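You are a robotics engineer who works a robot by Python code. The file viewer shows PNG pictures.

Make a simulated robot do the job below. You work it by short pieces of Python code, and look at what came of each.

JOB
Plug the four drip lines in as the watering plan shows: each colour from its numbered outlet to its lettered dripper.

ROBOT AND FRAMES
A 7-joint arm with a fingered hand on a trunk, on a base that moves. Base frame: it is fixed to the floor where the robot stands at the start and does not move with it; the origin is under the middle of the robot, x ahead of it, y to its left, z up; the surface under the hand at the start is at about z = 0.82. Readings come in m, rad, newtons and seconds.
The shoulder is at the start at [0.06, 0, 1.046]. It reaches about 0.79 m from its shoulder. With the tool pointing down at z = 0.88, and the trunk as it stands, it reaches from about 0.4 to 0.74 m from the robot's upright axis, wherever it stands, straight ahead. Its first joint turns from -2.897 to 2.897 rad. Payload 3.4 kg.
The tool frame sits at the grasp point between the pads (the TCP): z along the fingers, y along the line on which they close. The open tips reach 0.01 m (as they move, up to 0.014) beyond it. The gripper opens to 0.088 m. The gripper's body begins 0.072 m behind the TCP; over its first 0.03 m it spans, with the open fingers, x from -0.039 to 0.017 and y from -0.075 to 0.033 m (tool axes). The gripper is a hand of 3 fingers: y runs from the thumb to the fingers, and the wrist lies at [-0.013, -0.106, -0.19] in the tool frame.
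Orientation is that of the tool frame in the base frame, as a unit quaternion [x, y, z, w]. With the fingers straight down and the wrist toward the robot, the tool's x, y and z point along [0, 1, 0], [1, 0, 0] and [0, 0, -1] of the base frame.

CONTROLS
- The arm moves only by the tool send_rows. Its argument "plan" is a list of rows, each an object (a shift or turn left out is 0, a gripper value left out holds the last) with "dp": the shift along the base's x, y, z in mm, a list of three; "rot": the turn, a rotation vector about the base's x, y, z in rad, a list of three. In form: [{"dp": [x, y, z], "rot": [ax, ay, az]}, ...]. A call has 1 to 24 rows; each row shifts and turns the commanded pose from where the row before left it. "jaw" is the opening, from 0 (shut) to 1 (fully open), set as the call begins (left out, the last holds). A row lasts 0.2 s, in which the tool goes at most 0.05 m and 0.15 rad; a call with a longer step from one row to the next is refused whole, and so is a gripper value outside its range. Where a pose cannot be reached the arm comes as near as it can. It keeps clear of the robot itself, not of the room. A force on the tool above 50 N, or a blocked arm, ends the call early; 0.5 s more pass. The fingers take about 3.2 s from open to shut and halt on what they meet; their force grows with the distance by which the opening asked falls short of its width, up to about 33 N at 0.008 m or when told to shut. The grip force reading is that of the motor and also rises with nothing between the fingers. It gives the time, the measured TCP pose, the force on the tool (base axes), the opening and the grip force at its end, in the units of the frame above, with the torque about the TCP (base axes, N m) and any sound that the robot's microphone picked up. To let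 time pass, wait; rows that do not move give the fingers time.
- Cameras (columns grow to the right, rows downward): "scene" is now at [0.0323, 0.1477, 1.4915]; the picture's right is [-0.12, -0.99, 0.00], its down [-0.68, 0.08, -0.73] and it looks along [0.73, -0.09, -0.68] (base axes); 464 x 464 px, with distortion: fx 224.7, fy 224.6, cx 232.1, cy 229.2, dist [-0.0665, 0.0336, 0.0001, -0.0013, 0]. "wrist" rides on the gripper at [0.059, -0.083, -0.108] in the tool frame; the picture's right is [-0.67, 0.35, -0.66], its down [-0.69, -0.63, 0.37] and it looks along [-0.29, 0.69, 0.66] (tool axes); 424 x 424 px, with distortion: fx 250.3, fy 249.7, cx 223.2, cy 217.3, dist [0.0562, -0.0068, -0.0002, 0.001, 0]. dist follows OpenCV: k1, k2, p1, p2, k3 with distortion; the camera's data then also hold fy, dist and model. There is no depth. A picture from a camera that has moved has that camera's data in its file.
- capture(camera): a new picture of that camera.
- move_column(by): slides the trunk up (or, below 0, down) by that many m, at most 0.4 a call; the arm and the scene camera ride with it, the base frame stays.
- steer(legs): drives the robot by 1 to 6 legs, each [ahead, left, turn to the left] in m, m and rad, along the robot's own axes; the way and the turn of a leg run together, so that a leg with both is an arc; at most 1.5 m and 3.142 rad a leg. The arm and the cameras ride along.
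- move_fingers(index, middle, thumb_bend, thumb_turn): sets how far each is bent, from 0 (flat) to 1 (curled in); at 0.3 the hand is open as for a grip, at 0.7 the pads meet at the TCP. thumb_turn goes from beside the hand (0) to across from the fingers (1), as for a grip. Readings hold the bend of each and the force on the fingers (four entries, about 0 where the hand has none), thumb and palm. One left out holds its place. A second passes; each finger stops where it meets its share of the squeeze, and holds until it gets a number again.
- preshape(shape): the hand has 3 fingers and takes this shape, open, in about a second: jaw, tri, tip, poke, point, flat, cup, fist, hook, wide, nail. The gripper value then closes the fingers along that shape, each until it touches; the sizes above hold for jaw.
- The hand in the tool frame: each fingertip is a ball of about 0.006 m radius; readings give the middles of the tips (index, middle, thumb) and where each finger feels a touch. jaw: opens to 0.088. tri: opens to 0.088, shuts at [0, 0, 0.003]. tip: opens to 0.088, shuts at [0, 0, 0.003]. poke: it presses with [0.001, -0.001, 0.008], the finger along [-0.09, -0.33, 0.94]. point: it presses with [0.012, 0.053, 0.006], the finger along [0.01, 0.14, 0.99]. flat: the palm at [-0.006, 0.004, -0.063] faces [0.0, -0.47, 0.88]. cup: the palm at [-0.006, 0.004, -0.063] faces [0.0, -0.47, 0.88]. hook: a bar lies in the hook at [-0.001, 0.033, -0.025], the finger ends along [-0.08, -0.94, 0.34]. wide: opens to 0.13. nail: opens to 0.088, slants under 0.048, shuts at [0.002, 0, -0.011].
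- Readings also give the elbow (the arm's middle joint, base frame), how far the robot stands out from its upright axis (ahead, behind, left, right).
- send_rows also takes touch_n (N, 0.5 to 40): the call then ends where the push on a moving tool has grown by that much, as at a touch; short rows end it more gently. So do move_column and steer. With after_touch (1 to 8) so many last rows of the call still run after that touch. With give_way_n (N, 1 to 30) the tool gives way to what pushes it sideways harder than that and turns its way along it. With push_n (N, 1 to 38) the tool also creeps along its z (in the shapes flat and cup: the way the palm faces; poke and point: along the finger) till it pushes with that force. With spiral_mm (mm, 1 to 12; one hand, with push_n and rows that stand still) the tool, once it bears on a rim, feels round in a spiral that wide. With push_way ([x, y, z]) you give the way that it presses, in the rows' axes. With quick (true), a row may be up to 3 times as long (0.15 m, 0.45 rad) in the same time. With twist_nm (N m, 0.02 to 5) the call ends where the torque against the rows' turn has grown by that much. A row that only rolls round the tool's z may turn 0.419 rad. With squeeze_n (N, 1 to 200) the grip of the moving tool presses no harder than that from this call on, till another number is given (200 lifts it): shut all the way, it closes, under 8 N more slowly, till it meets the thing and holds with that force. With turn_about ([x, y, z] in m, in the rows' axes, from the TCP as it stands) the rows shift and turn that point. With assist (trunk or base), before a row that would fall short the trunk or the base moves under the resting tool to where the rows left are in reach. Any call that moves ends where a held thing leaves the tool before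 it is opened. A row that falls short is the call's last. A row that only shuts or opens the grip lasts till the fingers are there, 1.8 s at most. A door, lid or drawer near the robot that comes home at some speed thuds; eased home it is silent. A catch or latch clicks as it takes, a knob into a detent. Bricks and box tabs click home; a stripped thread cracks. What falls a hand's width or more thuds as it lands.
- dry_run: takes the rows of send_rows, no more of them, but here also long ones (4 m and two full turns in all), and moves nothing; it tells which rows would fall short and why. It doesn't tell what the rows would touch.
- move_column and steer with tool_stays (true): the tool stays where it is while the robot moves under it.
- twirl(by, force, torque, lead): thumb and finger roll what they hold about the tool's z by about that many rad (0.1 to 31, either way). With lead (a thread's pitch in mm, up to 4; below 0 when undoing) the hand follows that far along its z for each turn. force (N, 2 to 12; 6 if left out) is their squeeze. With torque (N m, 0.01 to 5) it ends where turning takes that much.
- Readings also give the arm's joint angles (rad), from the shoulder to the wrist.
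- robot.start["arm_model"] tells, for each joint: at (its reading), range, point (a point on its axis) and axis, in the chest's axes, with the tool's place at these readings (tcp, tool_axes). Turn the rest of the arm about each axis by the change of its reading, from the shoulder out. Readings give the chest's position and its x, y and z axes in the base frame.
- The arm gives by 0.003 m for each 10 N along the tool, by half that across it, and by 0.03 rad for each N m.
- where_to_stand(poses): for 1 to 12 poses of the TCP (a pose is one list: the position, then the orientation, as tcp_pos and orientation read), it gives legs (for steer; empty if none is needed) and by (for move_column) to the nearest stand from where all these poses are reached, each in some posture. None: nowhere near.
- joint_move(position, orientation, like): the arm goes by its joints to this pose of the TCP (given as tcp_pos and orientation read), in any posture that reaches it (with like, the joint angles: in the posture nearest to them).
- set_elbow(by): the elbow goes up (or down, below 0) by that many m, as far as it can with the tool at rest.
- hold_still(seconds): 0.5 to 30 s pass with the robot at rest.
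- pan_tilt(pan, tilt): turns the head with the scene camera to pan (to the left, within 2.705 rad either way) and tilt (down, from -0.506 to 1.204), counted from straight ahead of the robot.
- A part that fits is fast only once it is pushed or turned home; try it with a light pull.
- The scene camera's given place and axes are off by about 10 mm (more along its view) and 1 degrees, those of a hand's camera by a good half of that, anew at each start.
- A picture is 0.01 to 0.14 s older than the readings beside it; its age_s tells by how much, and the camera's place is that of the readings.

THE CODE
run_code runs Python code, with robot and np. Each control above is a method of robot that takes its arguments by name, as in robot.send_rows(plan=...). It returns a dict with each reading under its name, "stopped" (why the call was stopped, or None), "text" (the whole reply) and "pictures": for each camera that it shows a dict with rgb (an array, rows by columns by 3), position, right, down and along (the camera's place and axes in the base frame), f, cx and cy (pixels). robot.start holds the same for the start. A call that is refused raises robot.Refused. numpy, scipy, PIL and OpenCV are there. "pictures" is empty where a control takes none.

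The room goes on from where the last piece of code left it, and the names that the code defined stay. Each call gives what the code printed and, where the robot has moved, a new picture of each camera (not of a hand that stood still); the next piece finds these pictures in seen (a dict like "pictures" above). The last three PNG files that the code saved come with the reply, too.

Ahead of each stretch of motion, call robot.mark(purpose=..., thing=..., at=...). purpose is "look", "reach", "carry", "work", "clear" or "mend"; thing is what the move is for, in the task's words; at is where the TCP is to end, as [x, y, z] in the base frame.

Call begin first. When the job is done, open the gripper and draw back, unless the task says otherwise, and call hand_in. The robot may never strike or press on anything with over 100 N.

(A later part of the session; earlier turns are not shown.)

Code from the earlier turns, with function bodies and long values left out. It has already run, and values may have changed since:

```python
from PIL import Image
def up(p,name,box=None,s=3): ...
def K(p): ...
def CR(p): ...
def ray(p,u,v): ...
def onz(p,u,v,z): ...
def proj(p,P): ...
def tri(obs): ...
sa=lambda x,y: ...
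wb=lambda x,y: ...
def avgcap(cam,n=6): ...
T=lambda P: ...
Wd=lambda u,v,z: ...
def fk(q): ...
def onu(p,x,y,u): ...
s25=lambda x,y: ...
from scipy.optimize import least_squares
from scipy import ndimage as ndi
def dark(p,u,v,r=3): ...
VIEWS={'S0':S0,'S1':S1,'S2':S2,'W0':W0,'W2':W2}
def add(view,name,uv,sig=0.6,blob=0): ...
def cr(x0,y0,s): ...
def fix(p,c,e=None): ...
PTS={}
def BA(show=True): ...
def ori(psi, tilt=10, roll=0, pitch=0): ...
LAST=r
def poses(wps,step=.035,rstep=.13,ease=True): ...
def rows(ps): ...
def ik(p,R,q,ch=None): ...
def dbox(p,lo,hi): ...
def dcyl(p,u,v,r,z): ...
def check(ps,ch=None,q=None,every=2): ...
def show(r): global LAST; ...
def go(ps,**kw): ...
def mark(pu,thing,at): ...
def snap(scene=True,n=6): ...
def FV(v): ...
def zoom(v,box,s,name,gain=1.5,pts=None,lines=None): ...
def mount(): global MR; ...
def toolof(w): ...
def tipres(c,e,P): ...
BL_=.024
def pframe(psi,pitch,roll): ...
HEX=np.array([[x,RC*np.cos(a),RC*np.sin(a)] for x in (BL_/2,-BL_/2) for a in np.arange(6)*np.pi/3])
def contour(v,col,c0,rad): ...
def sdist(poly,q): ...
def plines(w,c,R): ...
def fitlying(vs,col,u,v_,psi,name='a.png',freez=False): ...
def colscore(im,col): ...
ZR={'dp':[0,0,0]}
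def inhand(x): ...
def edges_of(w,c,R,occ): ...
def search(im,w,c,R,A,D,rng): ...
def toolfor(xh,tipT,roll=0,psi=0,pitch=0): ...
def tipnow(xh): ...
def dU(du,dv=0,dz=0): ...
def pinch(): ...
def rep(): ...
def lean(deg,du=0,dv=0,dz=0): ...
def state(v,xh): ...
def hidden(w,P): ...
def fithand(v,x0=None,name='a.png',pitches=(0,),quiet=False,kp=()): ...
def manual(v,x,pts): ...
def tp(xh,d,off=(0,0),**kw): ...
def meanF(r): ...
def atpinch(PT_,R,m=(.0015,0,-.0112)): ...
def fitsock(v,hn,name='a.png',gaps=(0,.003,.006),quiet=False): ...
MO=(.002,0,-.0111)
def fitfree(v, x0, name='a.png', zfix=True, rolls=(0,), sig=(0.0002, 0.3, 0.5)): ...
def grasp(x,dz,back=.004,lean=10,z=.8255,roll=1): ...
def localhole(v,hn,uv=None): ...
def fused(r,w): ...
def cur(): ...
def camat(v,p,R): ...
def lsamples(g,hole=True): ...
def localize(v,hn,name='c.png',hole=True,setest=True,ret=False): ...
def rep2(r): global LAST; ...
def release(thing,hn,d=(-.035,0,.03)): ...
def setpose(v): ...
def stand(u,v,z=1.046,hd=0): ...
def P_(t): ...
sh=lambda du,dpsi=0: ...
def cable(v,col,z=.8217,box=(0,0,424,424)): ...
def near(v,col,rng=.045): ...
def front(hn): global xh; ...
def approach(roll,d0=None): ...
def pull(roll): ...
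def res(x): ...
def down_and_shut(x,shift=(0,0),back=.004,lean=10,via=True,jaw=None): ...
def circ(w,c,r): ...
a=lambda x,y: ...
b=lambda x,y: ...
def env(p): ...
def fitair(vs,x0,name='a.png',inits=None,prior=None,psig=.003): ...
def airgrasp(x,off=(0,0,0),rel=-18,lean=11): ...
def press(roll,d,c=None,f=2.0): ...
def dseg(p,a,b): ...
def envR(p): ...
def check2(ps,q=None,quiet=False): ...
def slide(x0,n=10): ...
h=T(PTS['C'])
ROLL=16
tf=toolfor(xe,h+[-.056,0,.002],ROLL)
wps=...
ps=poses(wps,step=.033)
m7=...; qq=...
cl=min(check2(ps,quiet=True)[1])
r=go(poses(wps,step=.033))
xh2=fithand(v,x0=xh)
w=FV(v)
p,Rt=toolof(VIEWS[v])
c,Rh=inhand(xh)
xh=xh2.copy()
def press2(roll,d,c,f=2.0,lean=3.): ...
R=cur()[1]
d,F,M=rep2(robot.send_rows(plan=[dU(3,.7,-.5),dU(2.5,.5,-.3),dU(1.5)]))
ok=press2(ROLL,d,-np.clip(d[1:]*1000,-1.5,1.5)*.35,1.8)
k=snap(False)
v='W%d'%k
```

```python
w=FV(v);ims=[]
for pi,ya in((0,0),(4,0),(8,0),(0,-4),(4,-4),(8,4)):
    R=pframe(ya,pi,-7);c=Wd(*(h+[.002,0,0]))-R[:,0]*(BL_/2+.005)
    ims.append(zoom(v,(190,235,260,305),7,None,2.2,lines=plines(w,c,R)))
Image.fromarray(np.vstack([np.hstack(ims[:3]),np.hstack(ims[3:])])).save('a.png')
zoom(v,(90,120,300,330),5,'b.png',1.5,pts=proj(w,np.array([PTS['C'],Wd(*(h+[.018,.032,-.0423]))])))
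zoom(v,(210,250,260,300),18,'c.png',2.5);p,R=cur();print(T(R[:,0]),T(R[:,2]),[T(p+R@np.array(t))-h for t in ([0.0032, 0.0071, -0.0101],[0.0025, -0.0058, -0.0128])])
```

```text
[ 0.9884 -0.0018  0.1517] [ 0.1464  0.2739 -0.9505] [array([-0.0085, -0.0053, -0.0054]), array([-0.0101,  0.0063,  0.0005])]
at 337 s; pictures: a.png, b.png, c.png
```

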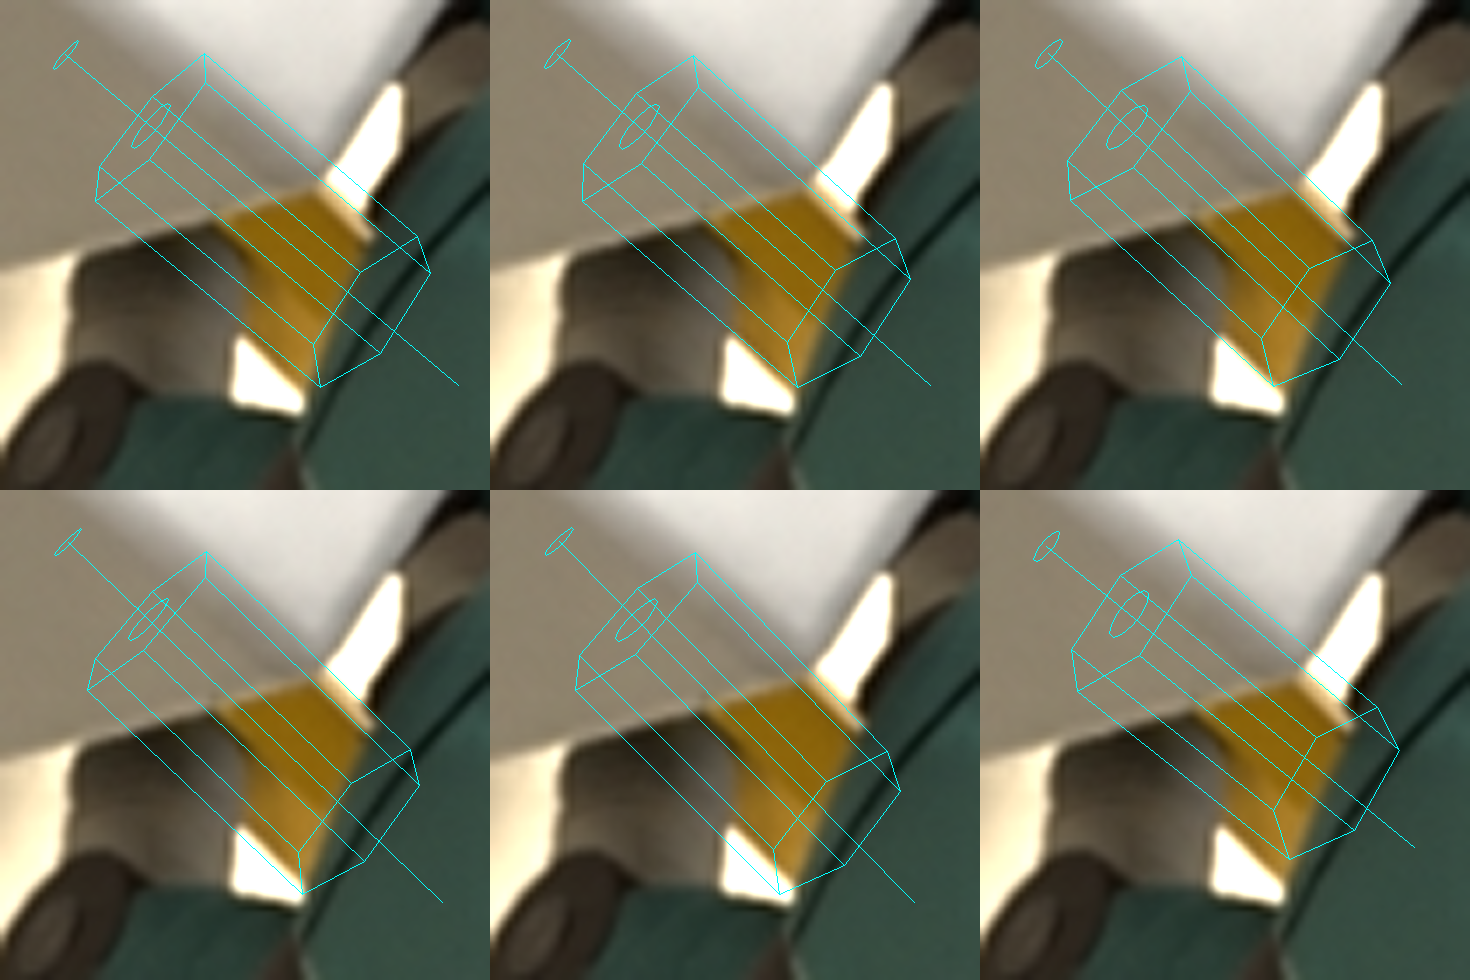

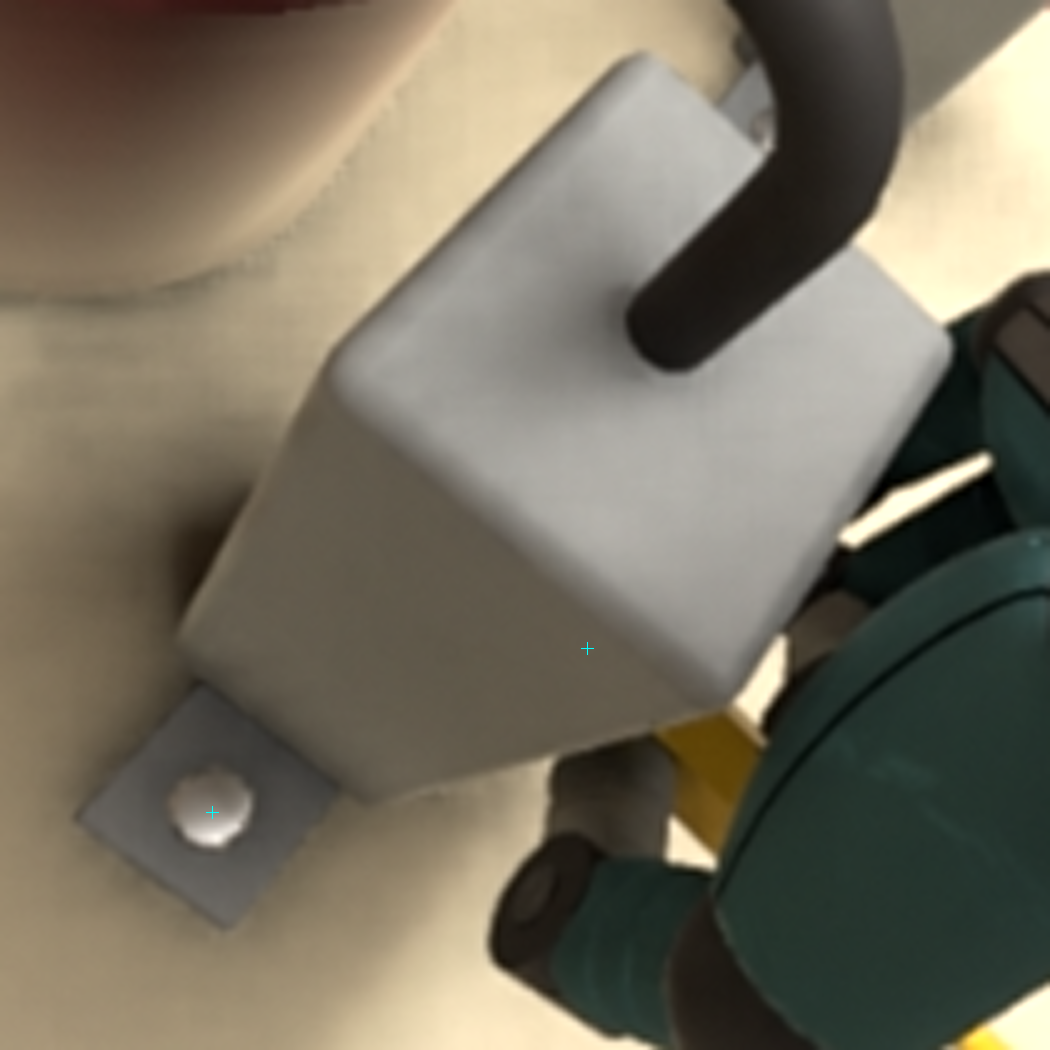

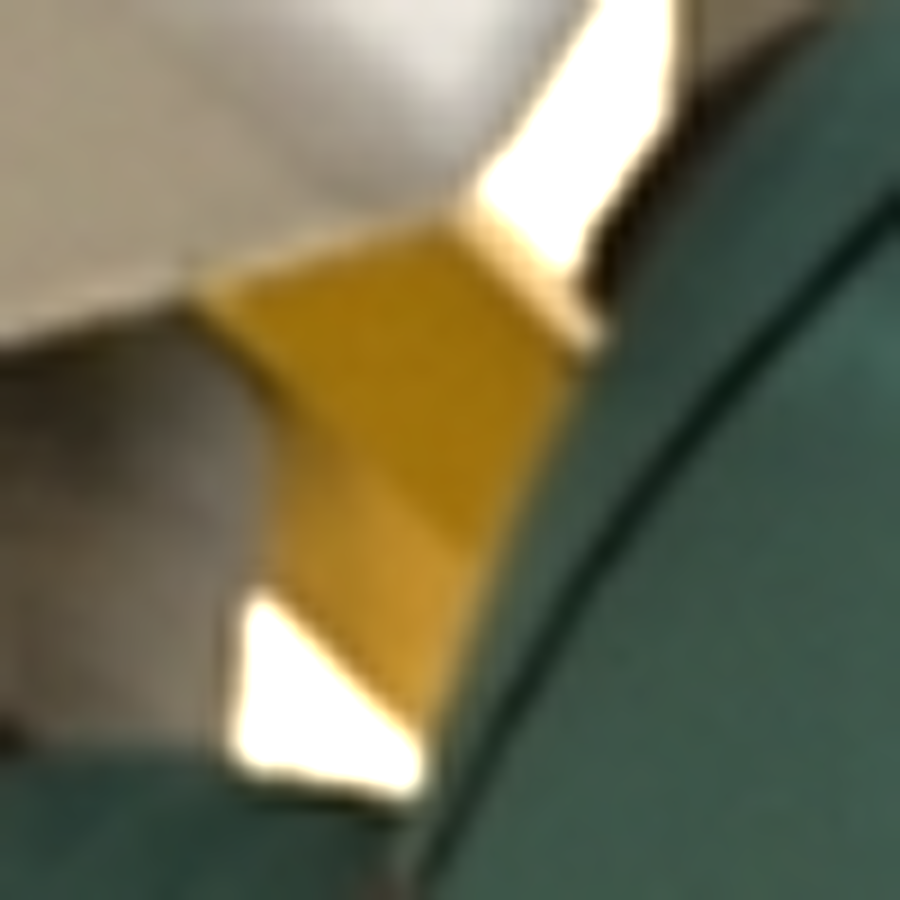

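```python
r=robot.send_rows(plan=[dU(0,-1.3/3,2.1/3)]*3+[ZR]*3);d,F,M=rep2(r);ok='snap' in r['text']
if not ok and F[0]>-12:
    r=robot.send_rows(plan=[dU(.7)]*2+[ZR]*3);d,F,M=rep2(r);ok='snap' in r['text']
print(ok)
k=snap(False);v='W%d'%k;setpose(v);w=FV(v);ims=[]
for pi,ya in((0,0),(4,0),(8,0)):
    R=pframe(ya,pi,-7);c=Wd(*(h+[.002,0,0]))-R[:,0]*(BL_/2+.002)
    ims.append(zoom(v,(190,235,260,305),7,None,2.2,lines=plines(w,c,R)))
Image.fromarray(np.hstack(ims)).save('a.png')
zoom(v,(90,120,300,330),5,'b.png',1.5,pts=proj(w,np.array([PTS['C'],Wd(*(h+[.018,.032,-.0423]))])))
```

```text
t 338.3 tip [16.  0.  2.] pinch [-9.2  0.4 -1.9] F [-14.2  -2.6  -5.3] M [ 0.009  0.021 -0.038] ff [14.6, 0.0, 0.0, 0.1, 10.7, 0.0] tips [0.0053, 0.0098, -0.0105] [0.0001, -0.01, -0.0112] ['touch: [[0.0047, 0.0069, -0.0094], -, [0.0013, -0.0055, -0.012]]', 'stops so far: 1']
False
view 94
at 338 s; pictures: scene, wrist, a.png, b.png
```

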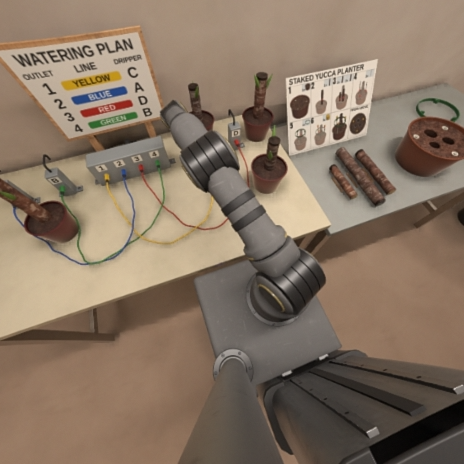

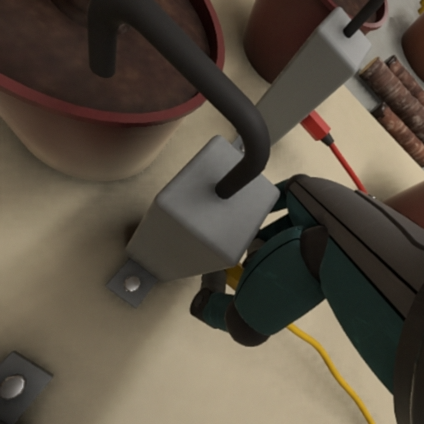

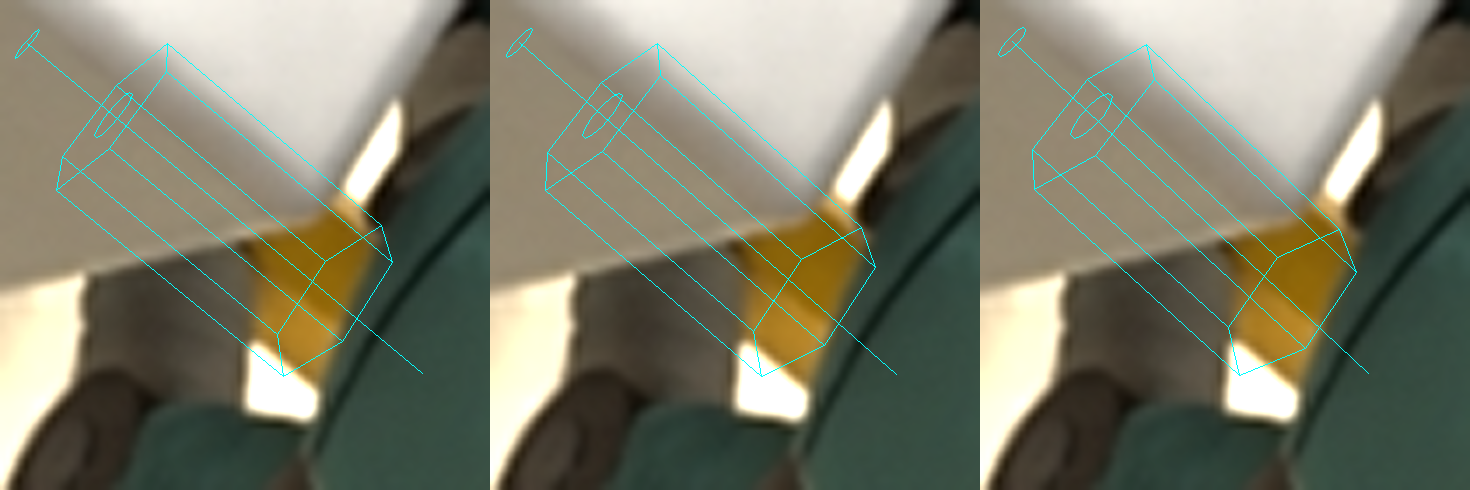

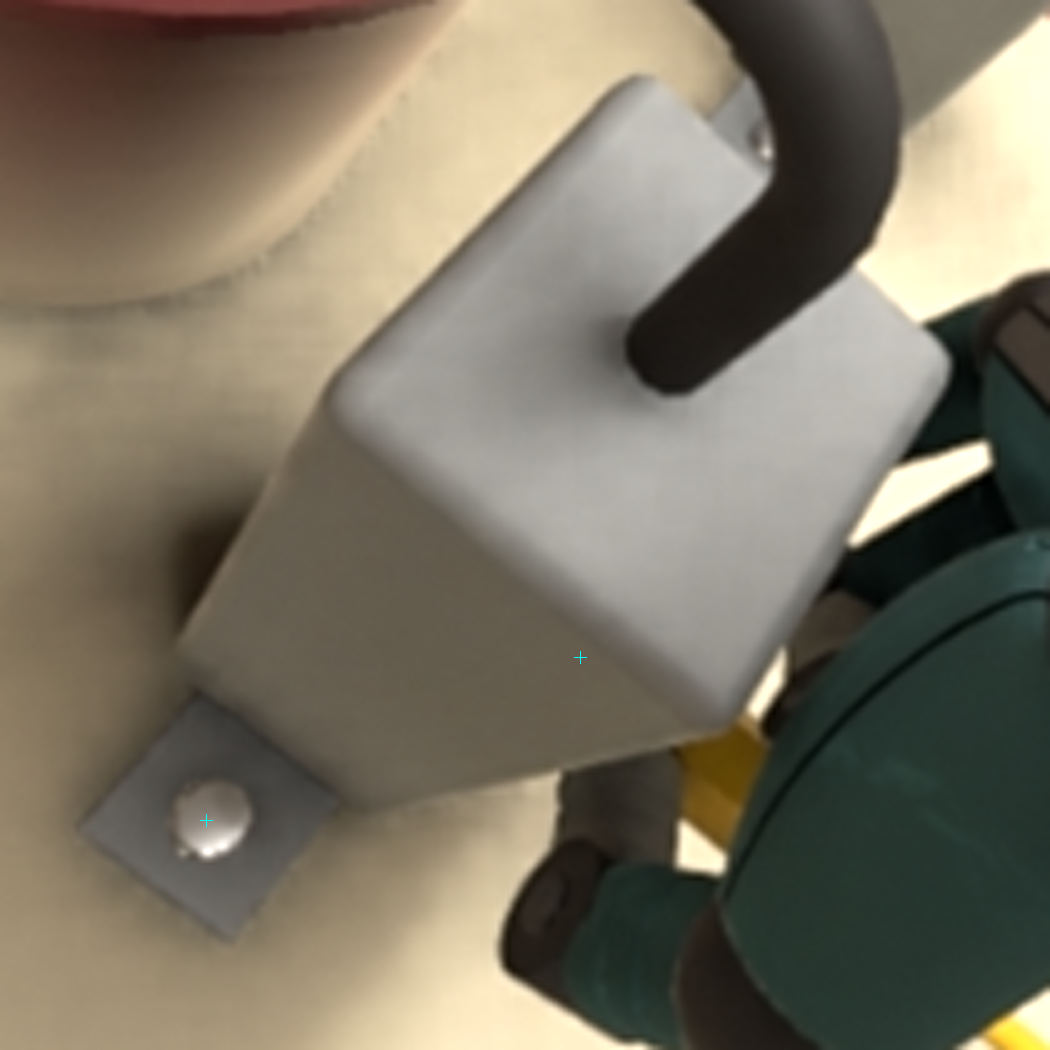

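```python
p,R=cur();mark('mend','yellow line plug in dripper C, grip farther back',tuple(T(p)+[-.014,0,0]))
r=robot.send_rows(plan=[dU(-7.2/4,-.3/4,-1.4/4)]*4+[ZR]*2);d,F,M=rep2(r)
k=snap();v='W%d'%k;setpose(v);w=FV(v);ims=[]
for pi,ya in((0,0),(4,0),(8,0)):
    R=pframe(ya,pi,-7);c=Wd(*(h+[.002,0,0]))-R[:,0]*(BL_/2+.006)
    ims.append(zoom(v,(190,235,260,305),7,None,2.2,lines=plines(w,c,R)))
Image.fromarray(np.hstack(ims)).save('a.png')
zoom(v,(90,120,300,330),5,'b.png',1.5,pts=proj(w,np.array([PTS['C'],Wd(*(h+[.018,.032,-.0423]))])))
```

```text
t 340.1 tip [11.8 -1.   1.9] pinch [-10.8  -0.5  -1.6] F [-1.6 -2.8 -3.3] M [ 0.058  0.05  -0.266] ff [22.9, 0.0, 0.1, 0.1, 11.1, 0.0] tips [0.0083, 0.0094, -0.0095] [0.0025, -0.0098, -0.0121] ['touch: [[0.0117, 0.0099, -0.0109], -, [0.0025, -0.0061, -0.0121]]', 'stops so far: 1']
view 95
at 340 s; pictures: scene, wrist, a.png, b.png
```

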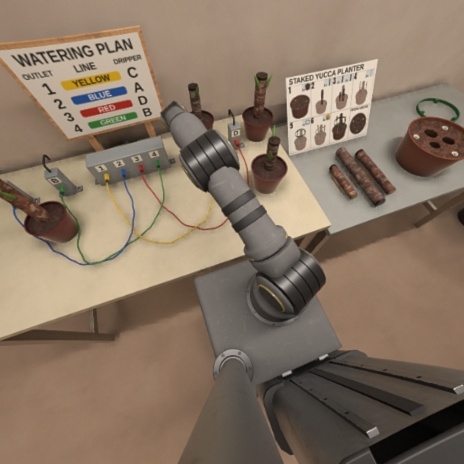

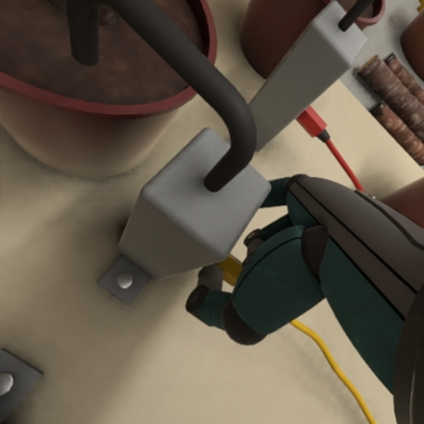

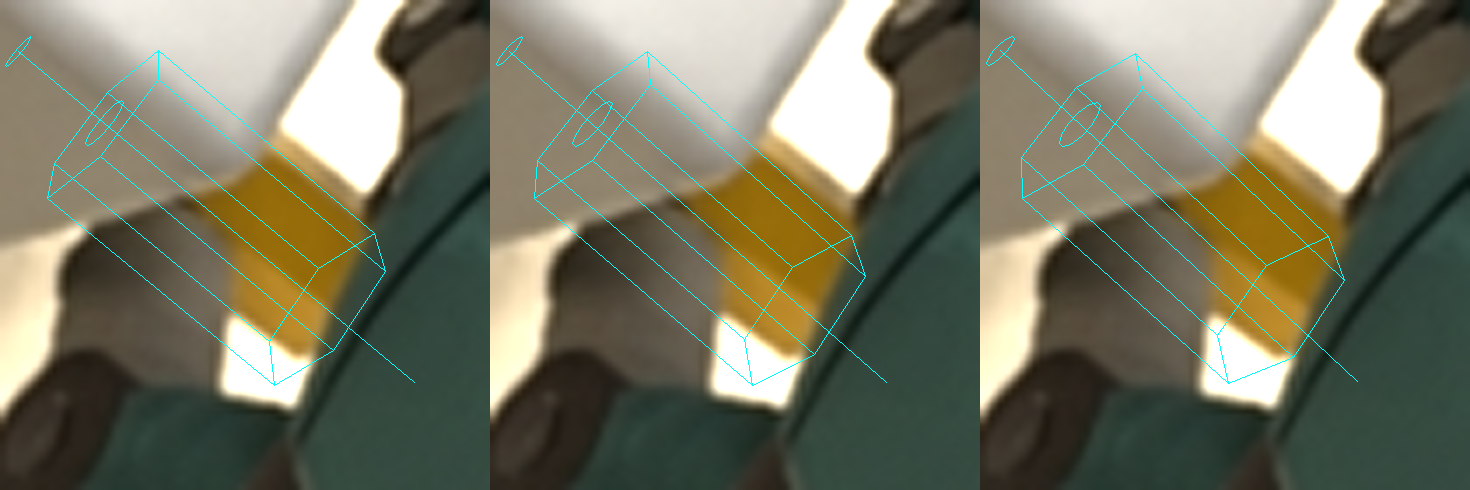

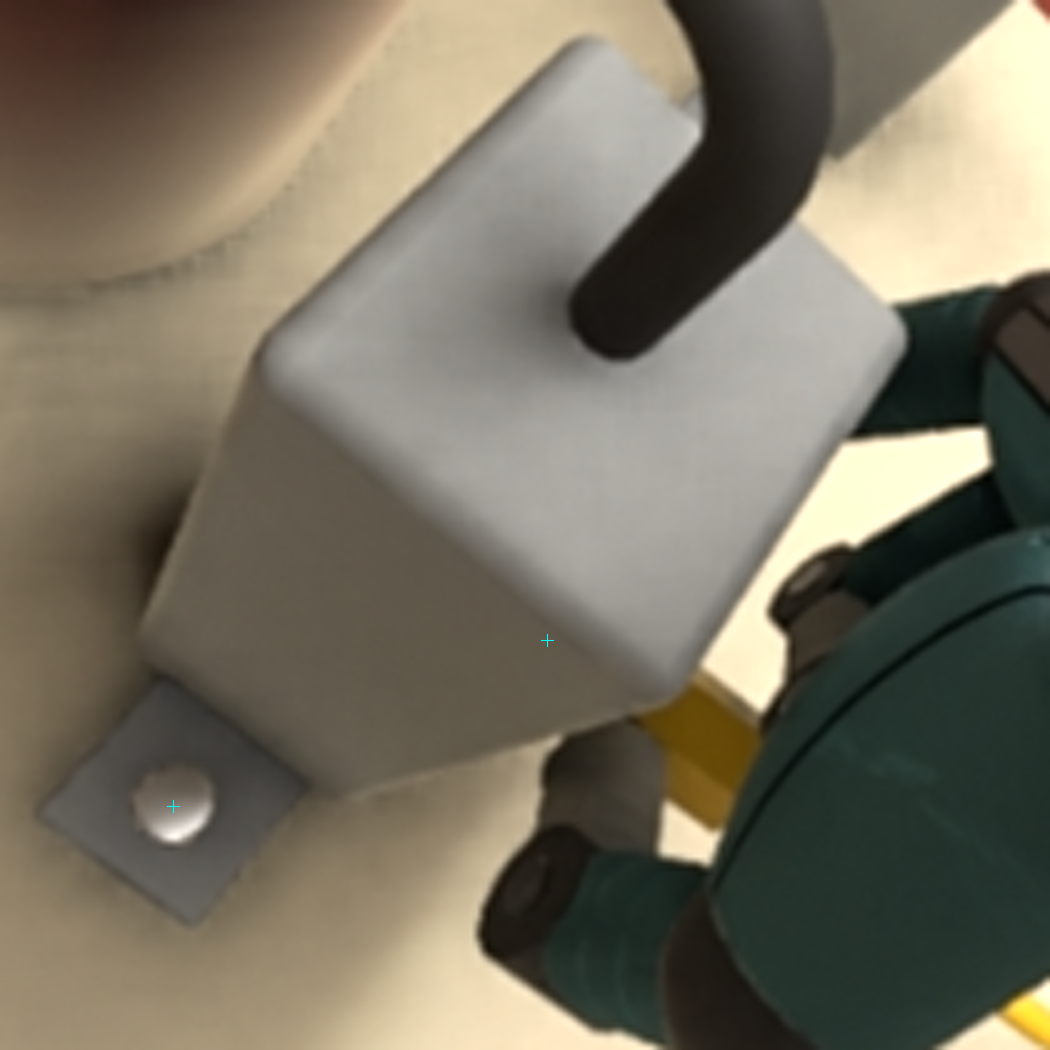

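```python
zoom(v,(212,248,252,292),22,'c.png',2.3)
im=VIEWS[v]['rgbf'];w=FV(v)
def edgepts(a,b,n=6):
    a,b=np.array(a,float),np.array(b,float);t=(b-a)/np.linalg.norm(b-a);nn=np.array([-t[1],t[0]]);out=[]
    for f in np.linspace(0,1,n):
        ss=np.arange(-1.7,1.71,.1);pp=a+(b-a)*f+ss[:,None]*nn
        val=np.stack([ndi.map_coordinates(im[...,k],[pp[:,1],pp[:,0]],order=3) for k in range(3)],-1);g=np.linalg.norm(val[10:]-val[:-10],axis=1);out.append(pp[5:-5][g.argmax()])
    return np.array(out)
z7=lambda x,y:(190+x/7-.5,235+y/7-.5)
Eup=edgepts(z7(295,141),z7(355,188));Elo=edgepts(z7(243,320),z7(288,352));Emid=edgepts(z7(245,258),z7(320,315))
def mdl(x):
    R=pframe(x[1],x[2],x[3]);c=Wd(*(h+[0,x[4],x[5]]))-R[:,0]*(BL_/2+x[0]);return c,R
def res(x):
    c,R=mdl(x);q=proj(w,c+HEX@R.T)
    dl=lambda E,i:np.cross(E-q[i],(q[i+6]-q[i])/np.linalg.norm(q[i+6]-q[i]))
    return np.r_[dl(Elo,5)/.3,dl(Emid,0)*0,dl(Eup,2)*0,0]
c,R=mdl([.006,8,3,-7,0,0]);print(proj(w,c+HEX@R.T).round(1));print(Eup.round(1),Elo.round(1),Emid.round(1))
```

```text
[[201.1 265. ]
 [208.7 259. ]
 [215.3 247. ]
 [214.  241.9]
 [206.7 247.9]
 [200.4 259. ]
 [234.6 286.2]
 [243.  281.2]
 [248.7 269.2]
 [245.8 263.3]
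 [237.9 268.5]
 [232.5 279.5]]
[[231.8 254.4]
 [233.5 255.7]
 [235.3 257.1]
 [237.  258.4]
 [238.7 259.8]
 [240.4 261.1]] [[224.1 280.4]
 [225.4 281.3]
 [226.7 282.2]
 [227.9 283.2]
 [229.2 284. ]
 [230.5 285. ]] [[225.2 270.4]
 [227.4 272. ]
 [229.5 273.7]
 [231.7 275.3]
 [233.8 276.9]
 [235.9 278.5]]
at 340 s; pictures: c.png
```

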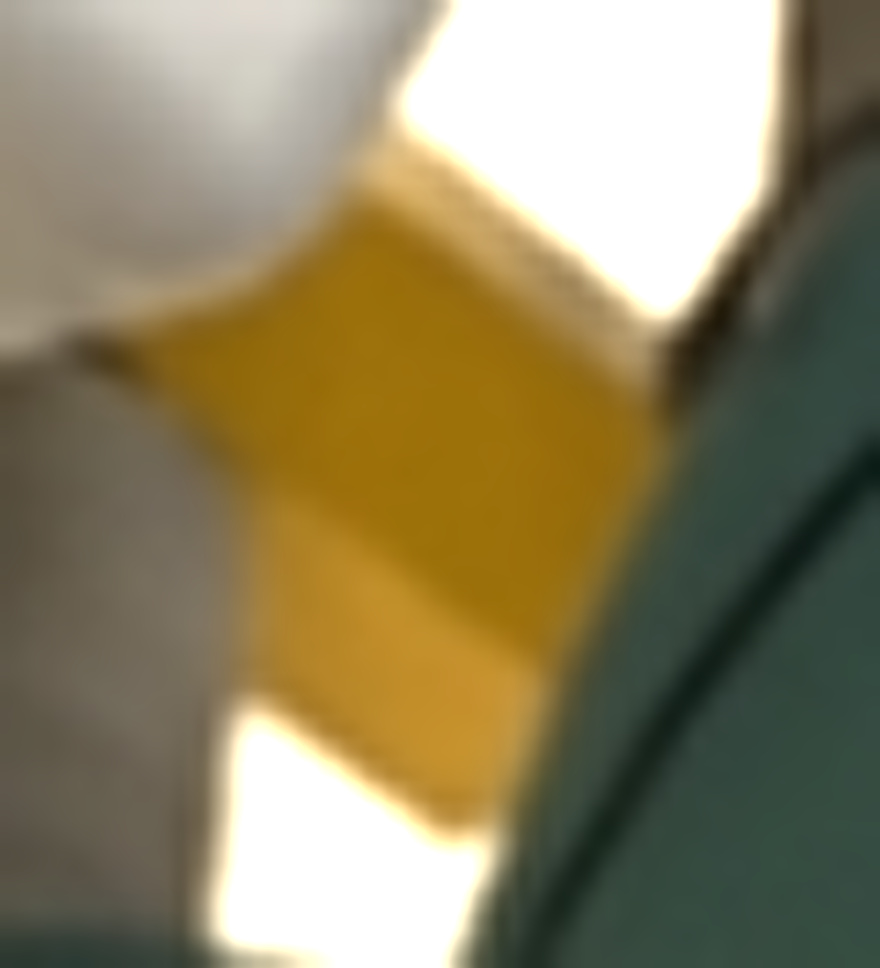

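```python
def res(x):
    c,R=mdl(x);q=proj(w,c+HEX@R.T)
    def dl(E,i):
        t=(q[i+6]-q[i])/np.linalg.norm(q[i+6]-q[i]);return (E-q[i])@np.array([-t[1],t[0]])
    return np.r_[dl(Elo,0)/.4,dl(Emid,1)/.4,dl(Eup,3)/.4,(q[6]-[232.2,286.1])/.4,x[4]/.0005,x[5]/.0006]
s=least_squares(res,[.006,8,3,-7,0,0],x_scale=[.001,2,2,2,.001,.001]);print(s.x,np.sqrt(np.diag(np.linalg.inv(s.jac.T@s.jac))),s.fun.round(1))
c,R=mdl(s.x);zoom(v,(180,225,260,305),11,'a.png',2.2,lines=plines(w,c,R))
p,Rt=cur()
for t in LAST['fingertips']:print(T(p+Rt@np.array(t))-h,R.T@(p+Rt@np.array(t)-c))
```

```text
[ 0.0058  6.7767  6.9322 -8.4179 -0.0005  0.0002] [0.001  1.1348 3.5372 0.9949 0.0004 0.0006] [-0.2 -0.2 -0.1  0.2 -0.   0.2 -0.5 -0.3 -0.1  0.1  0.3  0.5 -0.3 -0.2 -0.1  0.   0.2  0.3 -0.   0.  -0.9  0.4]
[-0.0074 -0.0094 -0.005 ] [ 0.0089 -0.0073 -0.0053]
[-0.0285 -0.0091  0.0334] [-0.0073 -0.0105  0.0353]
[-0.0142  0.0084  0.0019] [0.0051 0.0099 0.0047]
at 340 s; pictures: a.png
```

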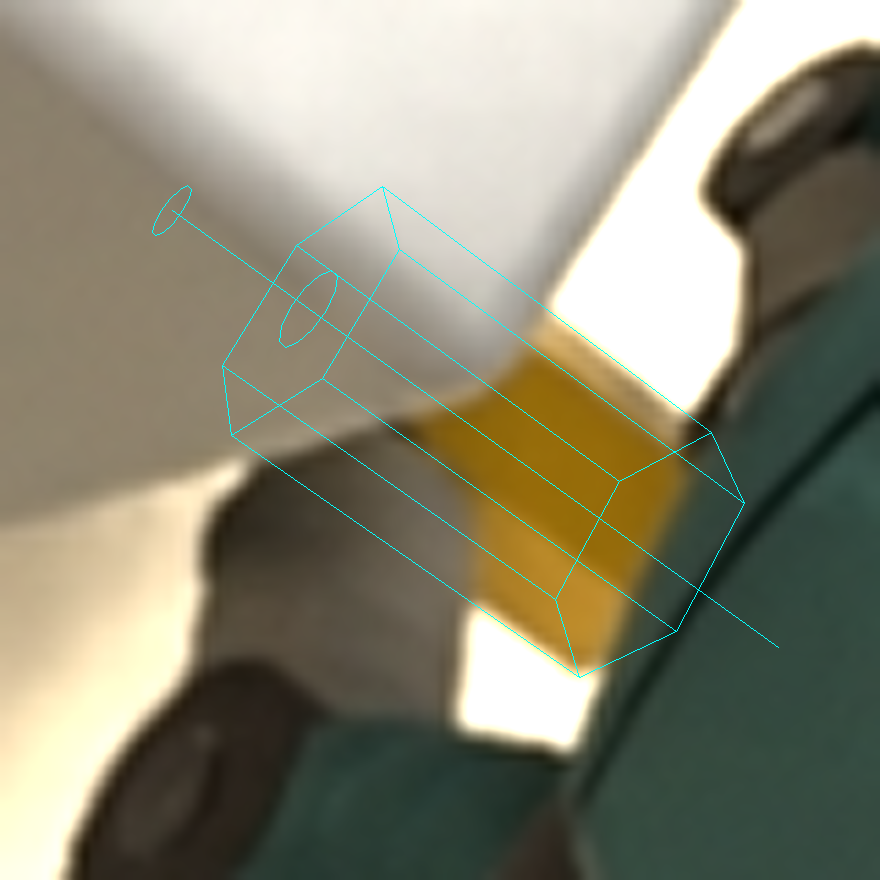

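```python
d,F,M=rep2(robot.send_rows(plan=[dU(1.8,0,-.4)]*2))
r=show(robot.send_rows(plan=[ZR],jaw=.28));rep2(r)
assert r['gripper_width']>.019
d,F,M=rep2(robot.send_rows(plan=[dU(-3,0,.5),dU(-7,0,2),dU(-7,0,1),dU(-4,0,0)]))
k=snap();v='W%d'%k;setpose(v);w=FV(v)
zoom(v,(60,110,280,330),5,'b.png',1.5,pts=proj(w,np.array([PTS['C'],Wd(*(h+[.018,.032,-.0423]))])))
x=fitsock(v,'C','a.png',gaps=(.003,.006))
```

```text
t 340.8 tip [12.6 -0.9  0.7] pinch [-10.1   0.2  -2.7] F [-12.1  -4.6  -3.1] M [ 0.017  0.104 -0.29 ] ff [27.1, 0.1, 0.0, 0.1, 12.1, 0.0] tips [0.0083, 0.0094, -0.0095] [0.0023, -0.0105, -0.012] ['touch: [[0.012, 0.0115, -0.0105], -, [0.0039, -0.007, -0.0121]]', 'stops so far: 1']
t 343.4 stop None | T [ 0.8581 -0.1654  0.8548] x [ 0.9888 -0.0305  0.1463] z [ 0.1491  0.271  -0.951 ] F [-0.  -0.8  0.4] w 0.0267 g 0.0 [0.1, 0.7, 0.0, 0.1, 0.0, 0.1]
  q [-0.396, 0.974, -0.372, 1.094, -0.096, 1.052, 1.868] chest [ 0.242  -0.2162  1.045 ] elbow [ 0.5219 -0.1358  1.1672] tips [[0.002, 0.0192, -0.0112], [-0.0068, -0.0029, -0.0411], [0.0013, -0.0191, -0.0121]]
  > mean force: [-1.05, -0.32, 0.29]
  > touch: [-, [-0.0088, -0.0009, -0.0199], -]
  > joints allow a turn about the tool's z of: [0.524, -1.745]
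  > stops so far: 1
t 343.4 tip [12.9 -2.9  0.3] pinch [-13.5  -2.2  -2.9] F [-1.1 -0.2  0.3] M [ 0.005 -0.001 -0.036] ff [0.1, 0.7, 0.0, 0.1, 0.0, 0.1] tips [0.002, 0.0192, -0.0112] [0.0013, -0.0191, -0.0121] ['touch: [-, [-0.0088, -0.0009, -0.0199], -]', 'stops so far: 1']
t 344.7 tip [-4.1  1.   4.6] pinch [-31.2   1.9   1.5] F [ 0.7 -0.3 -0.1] M [-0.024 -0.018  0.027] ff [0.0, 0.0, 0.0, 0.0, 0.0, 0.1] tips [0.0007, 0.017, -0.0115] [0.0013, -0.0191, -0.0121] ['stops so far: 1']
view 96
W96 C gap,dv,dz mm [ 5.6  0.  -0. ] yaw pitch roll [  1.6   6.3 -12.2] score 1447
at 345 s; pictures: scene, wrist, b.png, a.png
```

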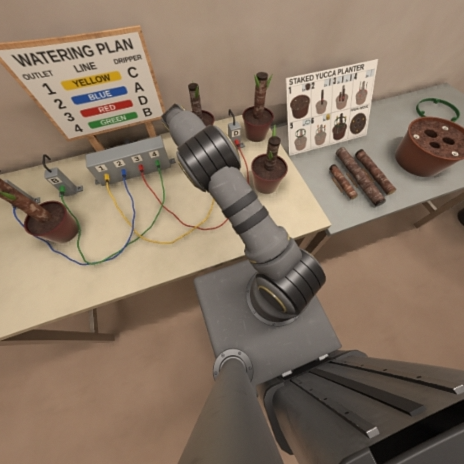

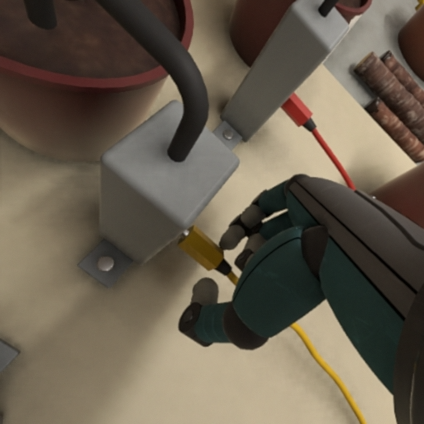

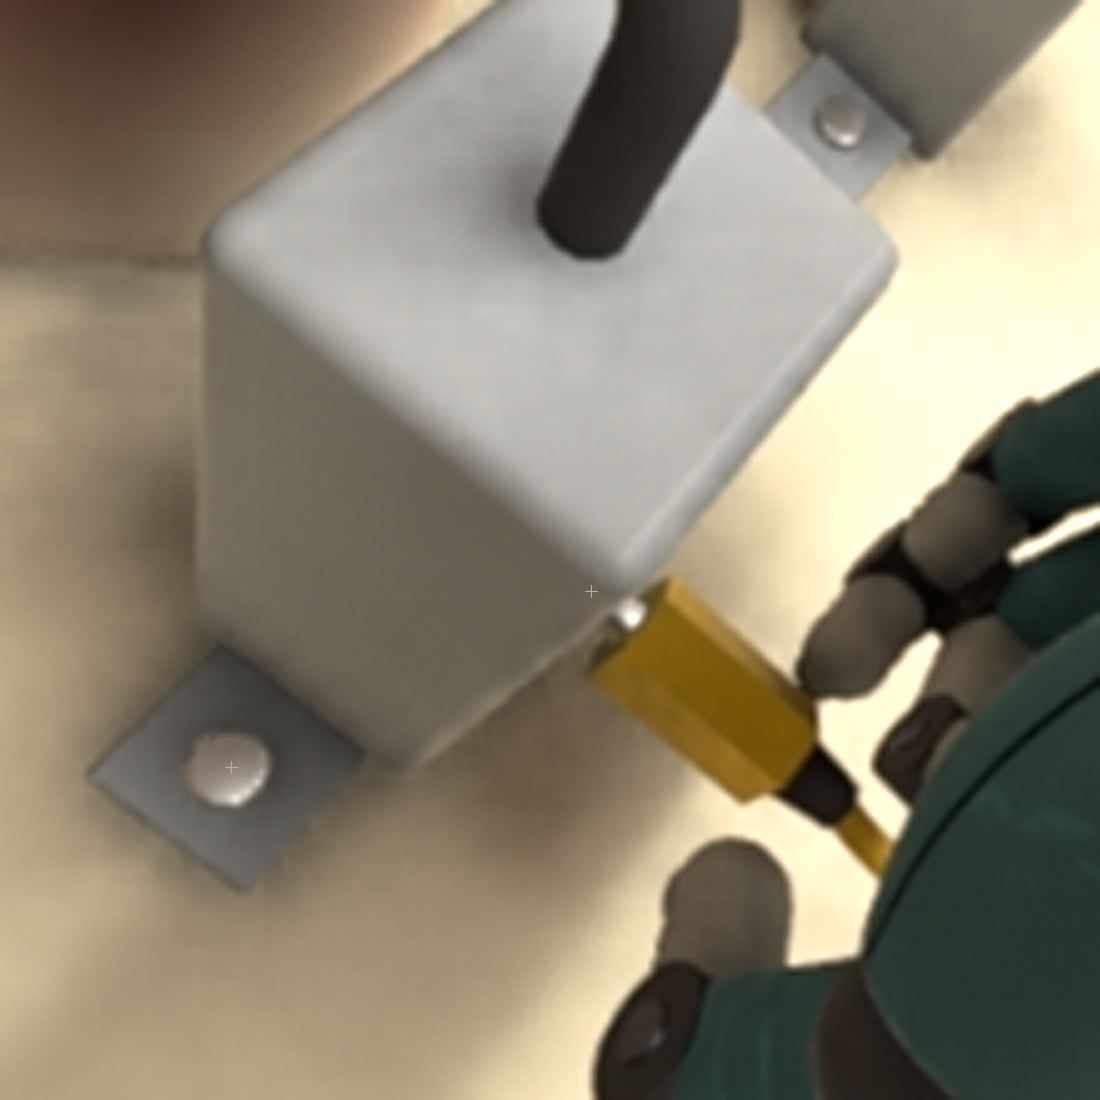

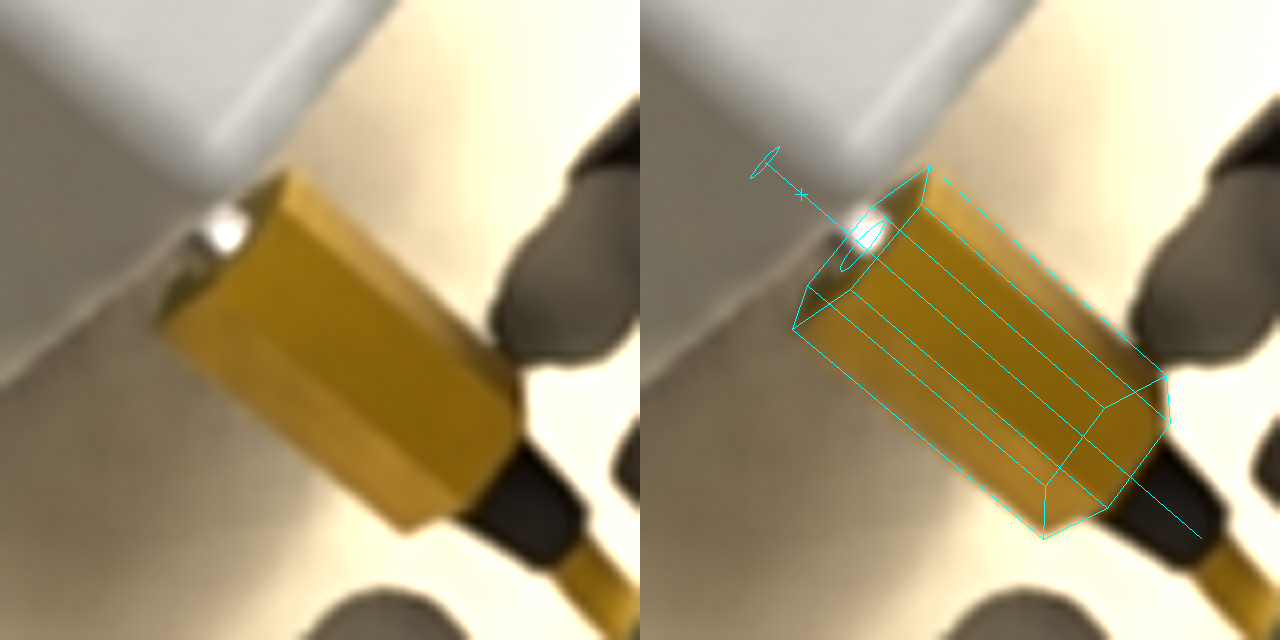

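```python
p,R=cur();Rp=pframe(*x[3:]);PT=h-T(Rp[:,0])*(x[0]+.0297)
t=atpinch(PT,R,(.0022,-.001,-.0111));print(T(p),np.array(t[0]))
mark('mend','yellow line plug in dripper C, grip farther back',t[0])
r=go(poses([t],step=.004),jaw=.2)
r=show(robot.send_rows(plan=[ZR]*2,jaw=0,squeeze_n=10));rep2(r)
k=snap(False);v='W%d'%k;setpose(v);w=FV(v)
zoom(v,(60,110,280,330),5,'b.png',1.5,pts=proj(w,np.array([PTS['C'],Wd(*(h+[.018,.032,-.0423]))])))
x=fitsock(v,'C','a.png',gaps=(.003,.006))
```

```text
[ 0.8426 -0.1637  0.8583] [ 0.8375 -0.1667  0.8535]
t 345.9 stop None | T [ 0.836  -0.1648  0.8546] x [0.9876 0.0001 0.157 ] z [ 0.1508  0.277  -0.949 ] F [-0.1 -0.5 -1. ] w 0.0179 g 0.0 [0.0, 0.0, 0.1, 0.0, 0.0, 0.1]
  q [-0.443, 0.871, -0.384, 1.286, -0.119, 0.949, 1.869] chest [ 0.242  -0.2161  1.045 ] elbow [ 0.5062 -0.1364  1.1881] tips [[0.0026, 0.014, -0.0114], [-0.0083, -0.0035, -0.0396], [0.0019, -0.0142, -0.0119]]
  > joints allow a turn about the tool's z of: [0.698, -3.491]
  > stops so far: 1
t 347.8 stop None | T [ 0.8343 -0.1652  0.8549] x [ 0.988  -0.0017  0.1546] z [ 0.149   0.2768 -0.9493] F [-1.6 -1.5 -0.6] w 0.0027 g 9.6 [10.3, 0.0, 0.1, 0.1, 7.4, 0.1]
  q [-0.443, 0.869, -0.386, 1.293, -0.119, 0.949, 1.869] chest [ 0.2416 -0.2164  1.0449] elbow [ 0.5054 -0.1338  1.1886] tips [[0.0053, 0.0057, -0.0099], [-0.0079, -0.0036, -0.0454], [0.0018, -0.0088, -0.0121]]
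  > mean force: [-0.48, -0.35, 0.01]
  > touch: [[0.0056, 0.0033, -0.011], -, [0.0031, -0.005, -0.0114]]
  > joints allow a turn about the tool's z of: [0.698, -3.491]
  > stops so far: 1
t 347.8 tip [-10.2  -1.9   0.6] pinch [-34.6  -0.2  -2.7] F [-0.5 -0.3  0. ] M [ 0.024 -0.006 -0.008] ff [10.3, 0.0, 0.1, 0.1, 7.4, 0.1] tips [0.0053, 0.0057, -0.0099] [0.0018, -0.0088, -0.0121] ['touch: [[0.0056, 0.0033, -0.011], -, [0.0031, -0.005, -0.0114]]', 'stops so far: 1']
view 97
W97 C gap,dv,dz mm [ 6.  -0.6  0.2] yaw pitch roll [  2.1   4.1 -12.7] score 1202
at 348 s; pictures: scene, wrist, b.png, a.png
```

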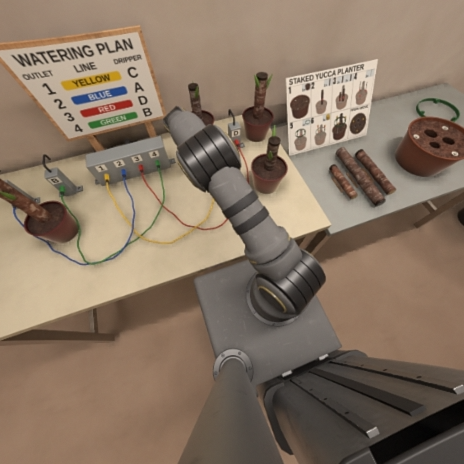

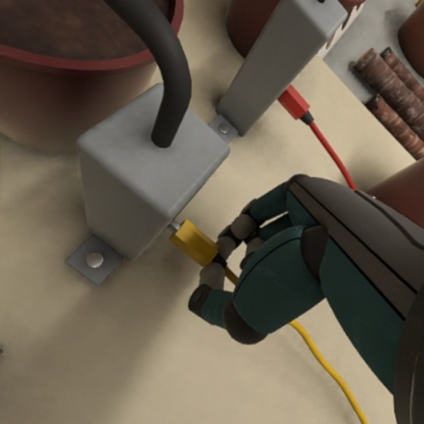

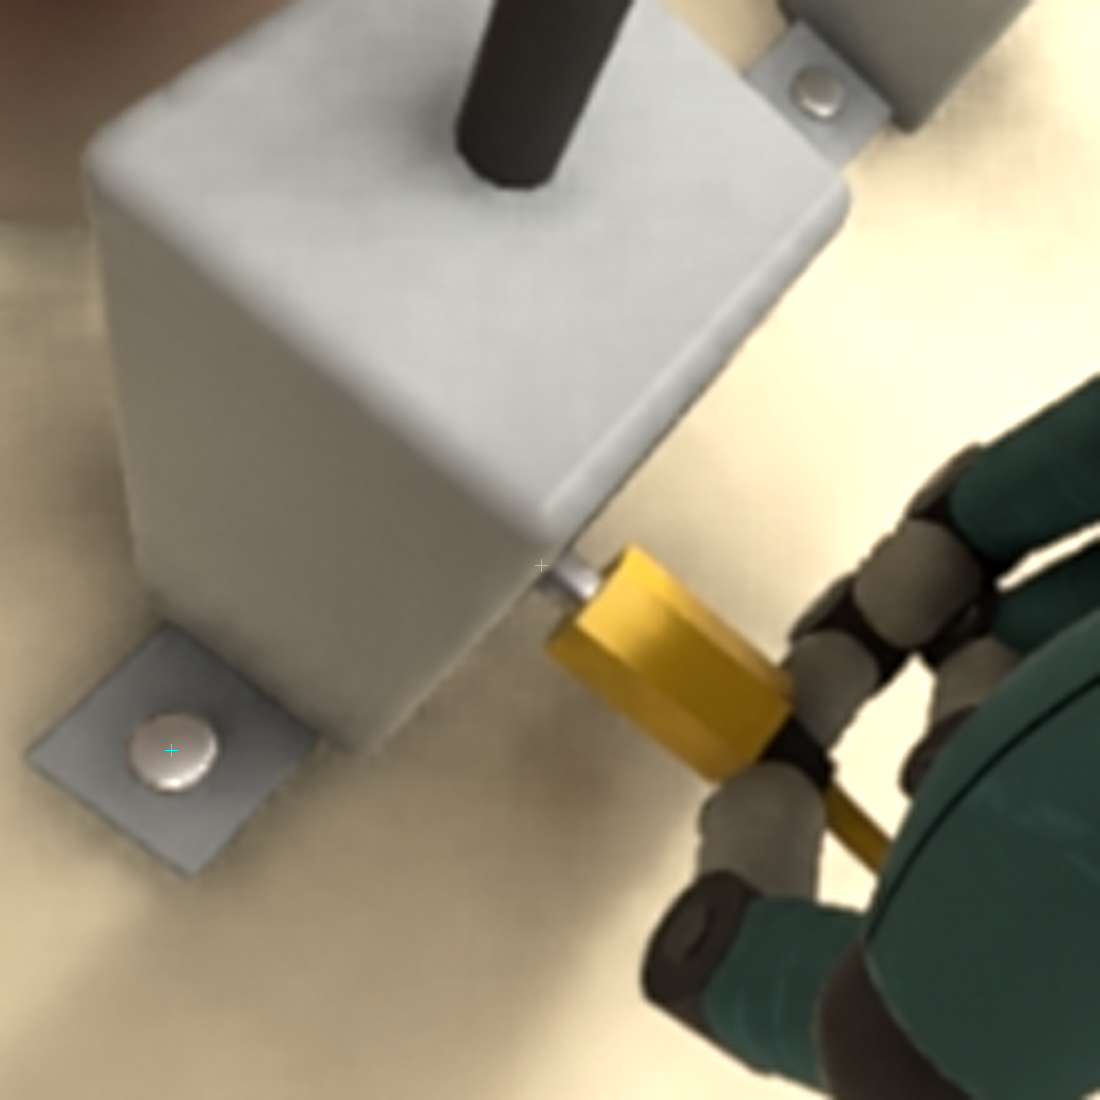

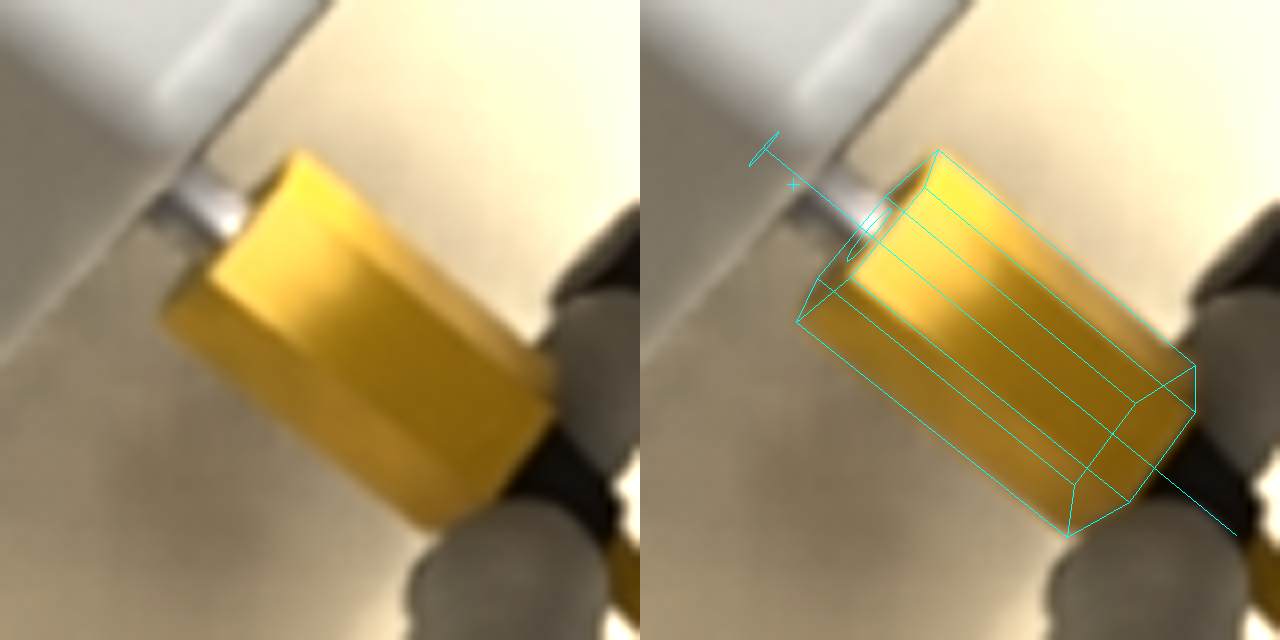

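```python
p,R=cur();mark('work','yellow line plug into dripper C',tuple(T(p)+[.008,.001,.002]))
def look():
    global x,v
    k=snap(False);v='W%d'%k;setpose(v);w=FV(v)
    zoom(v,(60,110,280,330),5,'b.png',1.5,pts=proj(w,np.array([PTS['C'],Wd(*(h+[.018,.032,-.0423]))])))
    x=fitsock(v,'C','a.png',gaps=(.001,.005))
r=robot.send_rows(plan=[dU(.6,.7,1.2),dU(1.2,.6,1.0),dU(1.6),dU(1.6)]+[ZR]*2);d,F,M=rep2(r);look()
```

```text
t 349.3 tip [-8.  -0.6  3.1] pinch [-34.4   0.7  -0.4] F [-9.  -1.1 -1.1] M [ 0.027  0.009 -0.014] ff [12.6, 0.0, 0.0, 0.0, 7.8, 0.0] tips [0.0026, 0.0064, -0.0103] [0.0006, -0.0089, -0.0122] ['touch: [[0.0047, 0.0038, -0.01], -, [0.0026, -0.0046, -0.0124]]', 'stops so far: 1']
view 98
W98 C gap,dv,dz mm [ 5.4 -0.   0.4] yaw pitch roll [  0.9   0.1 -11.4] score 1134
at 349 s; pictures: scene, wrist, b.png, a.png
```

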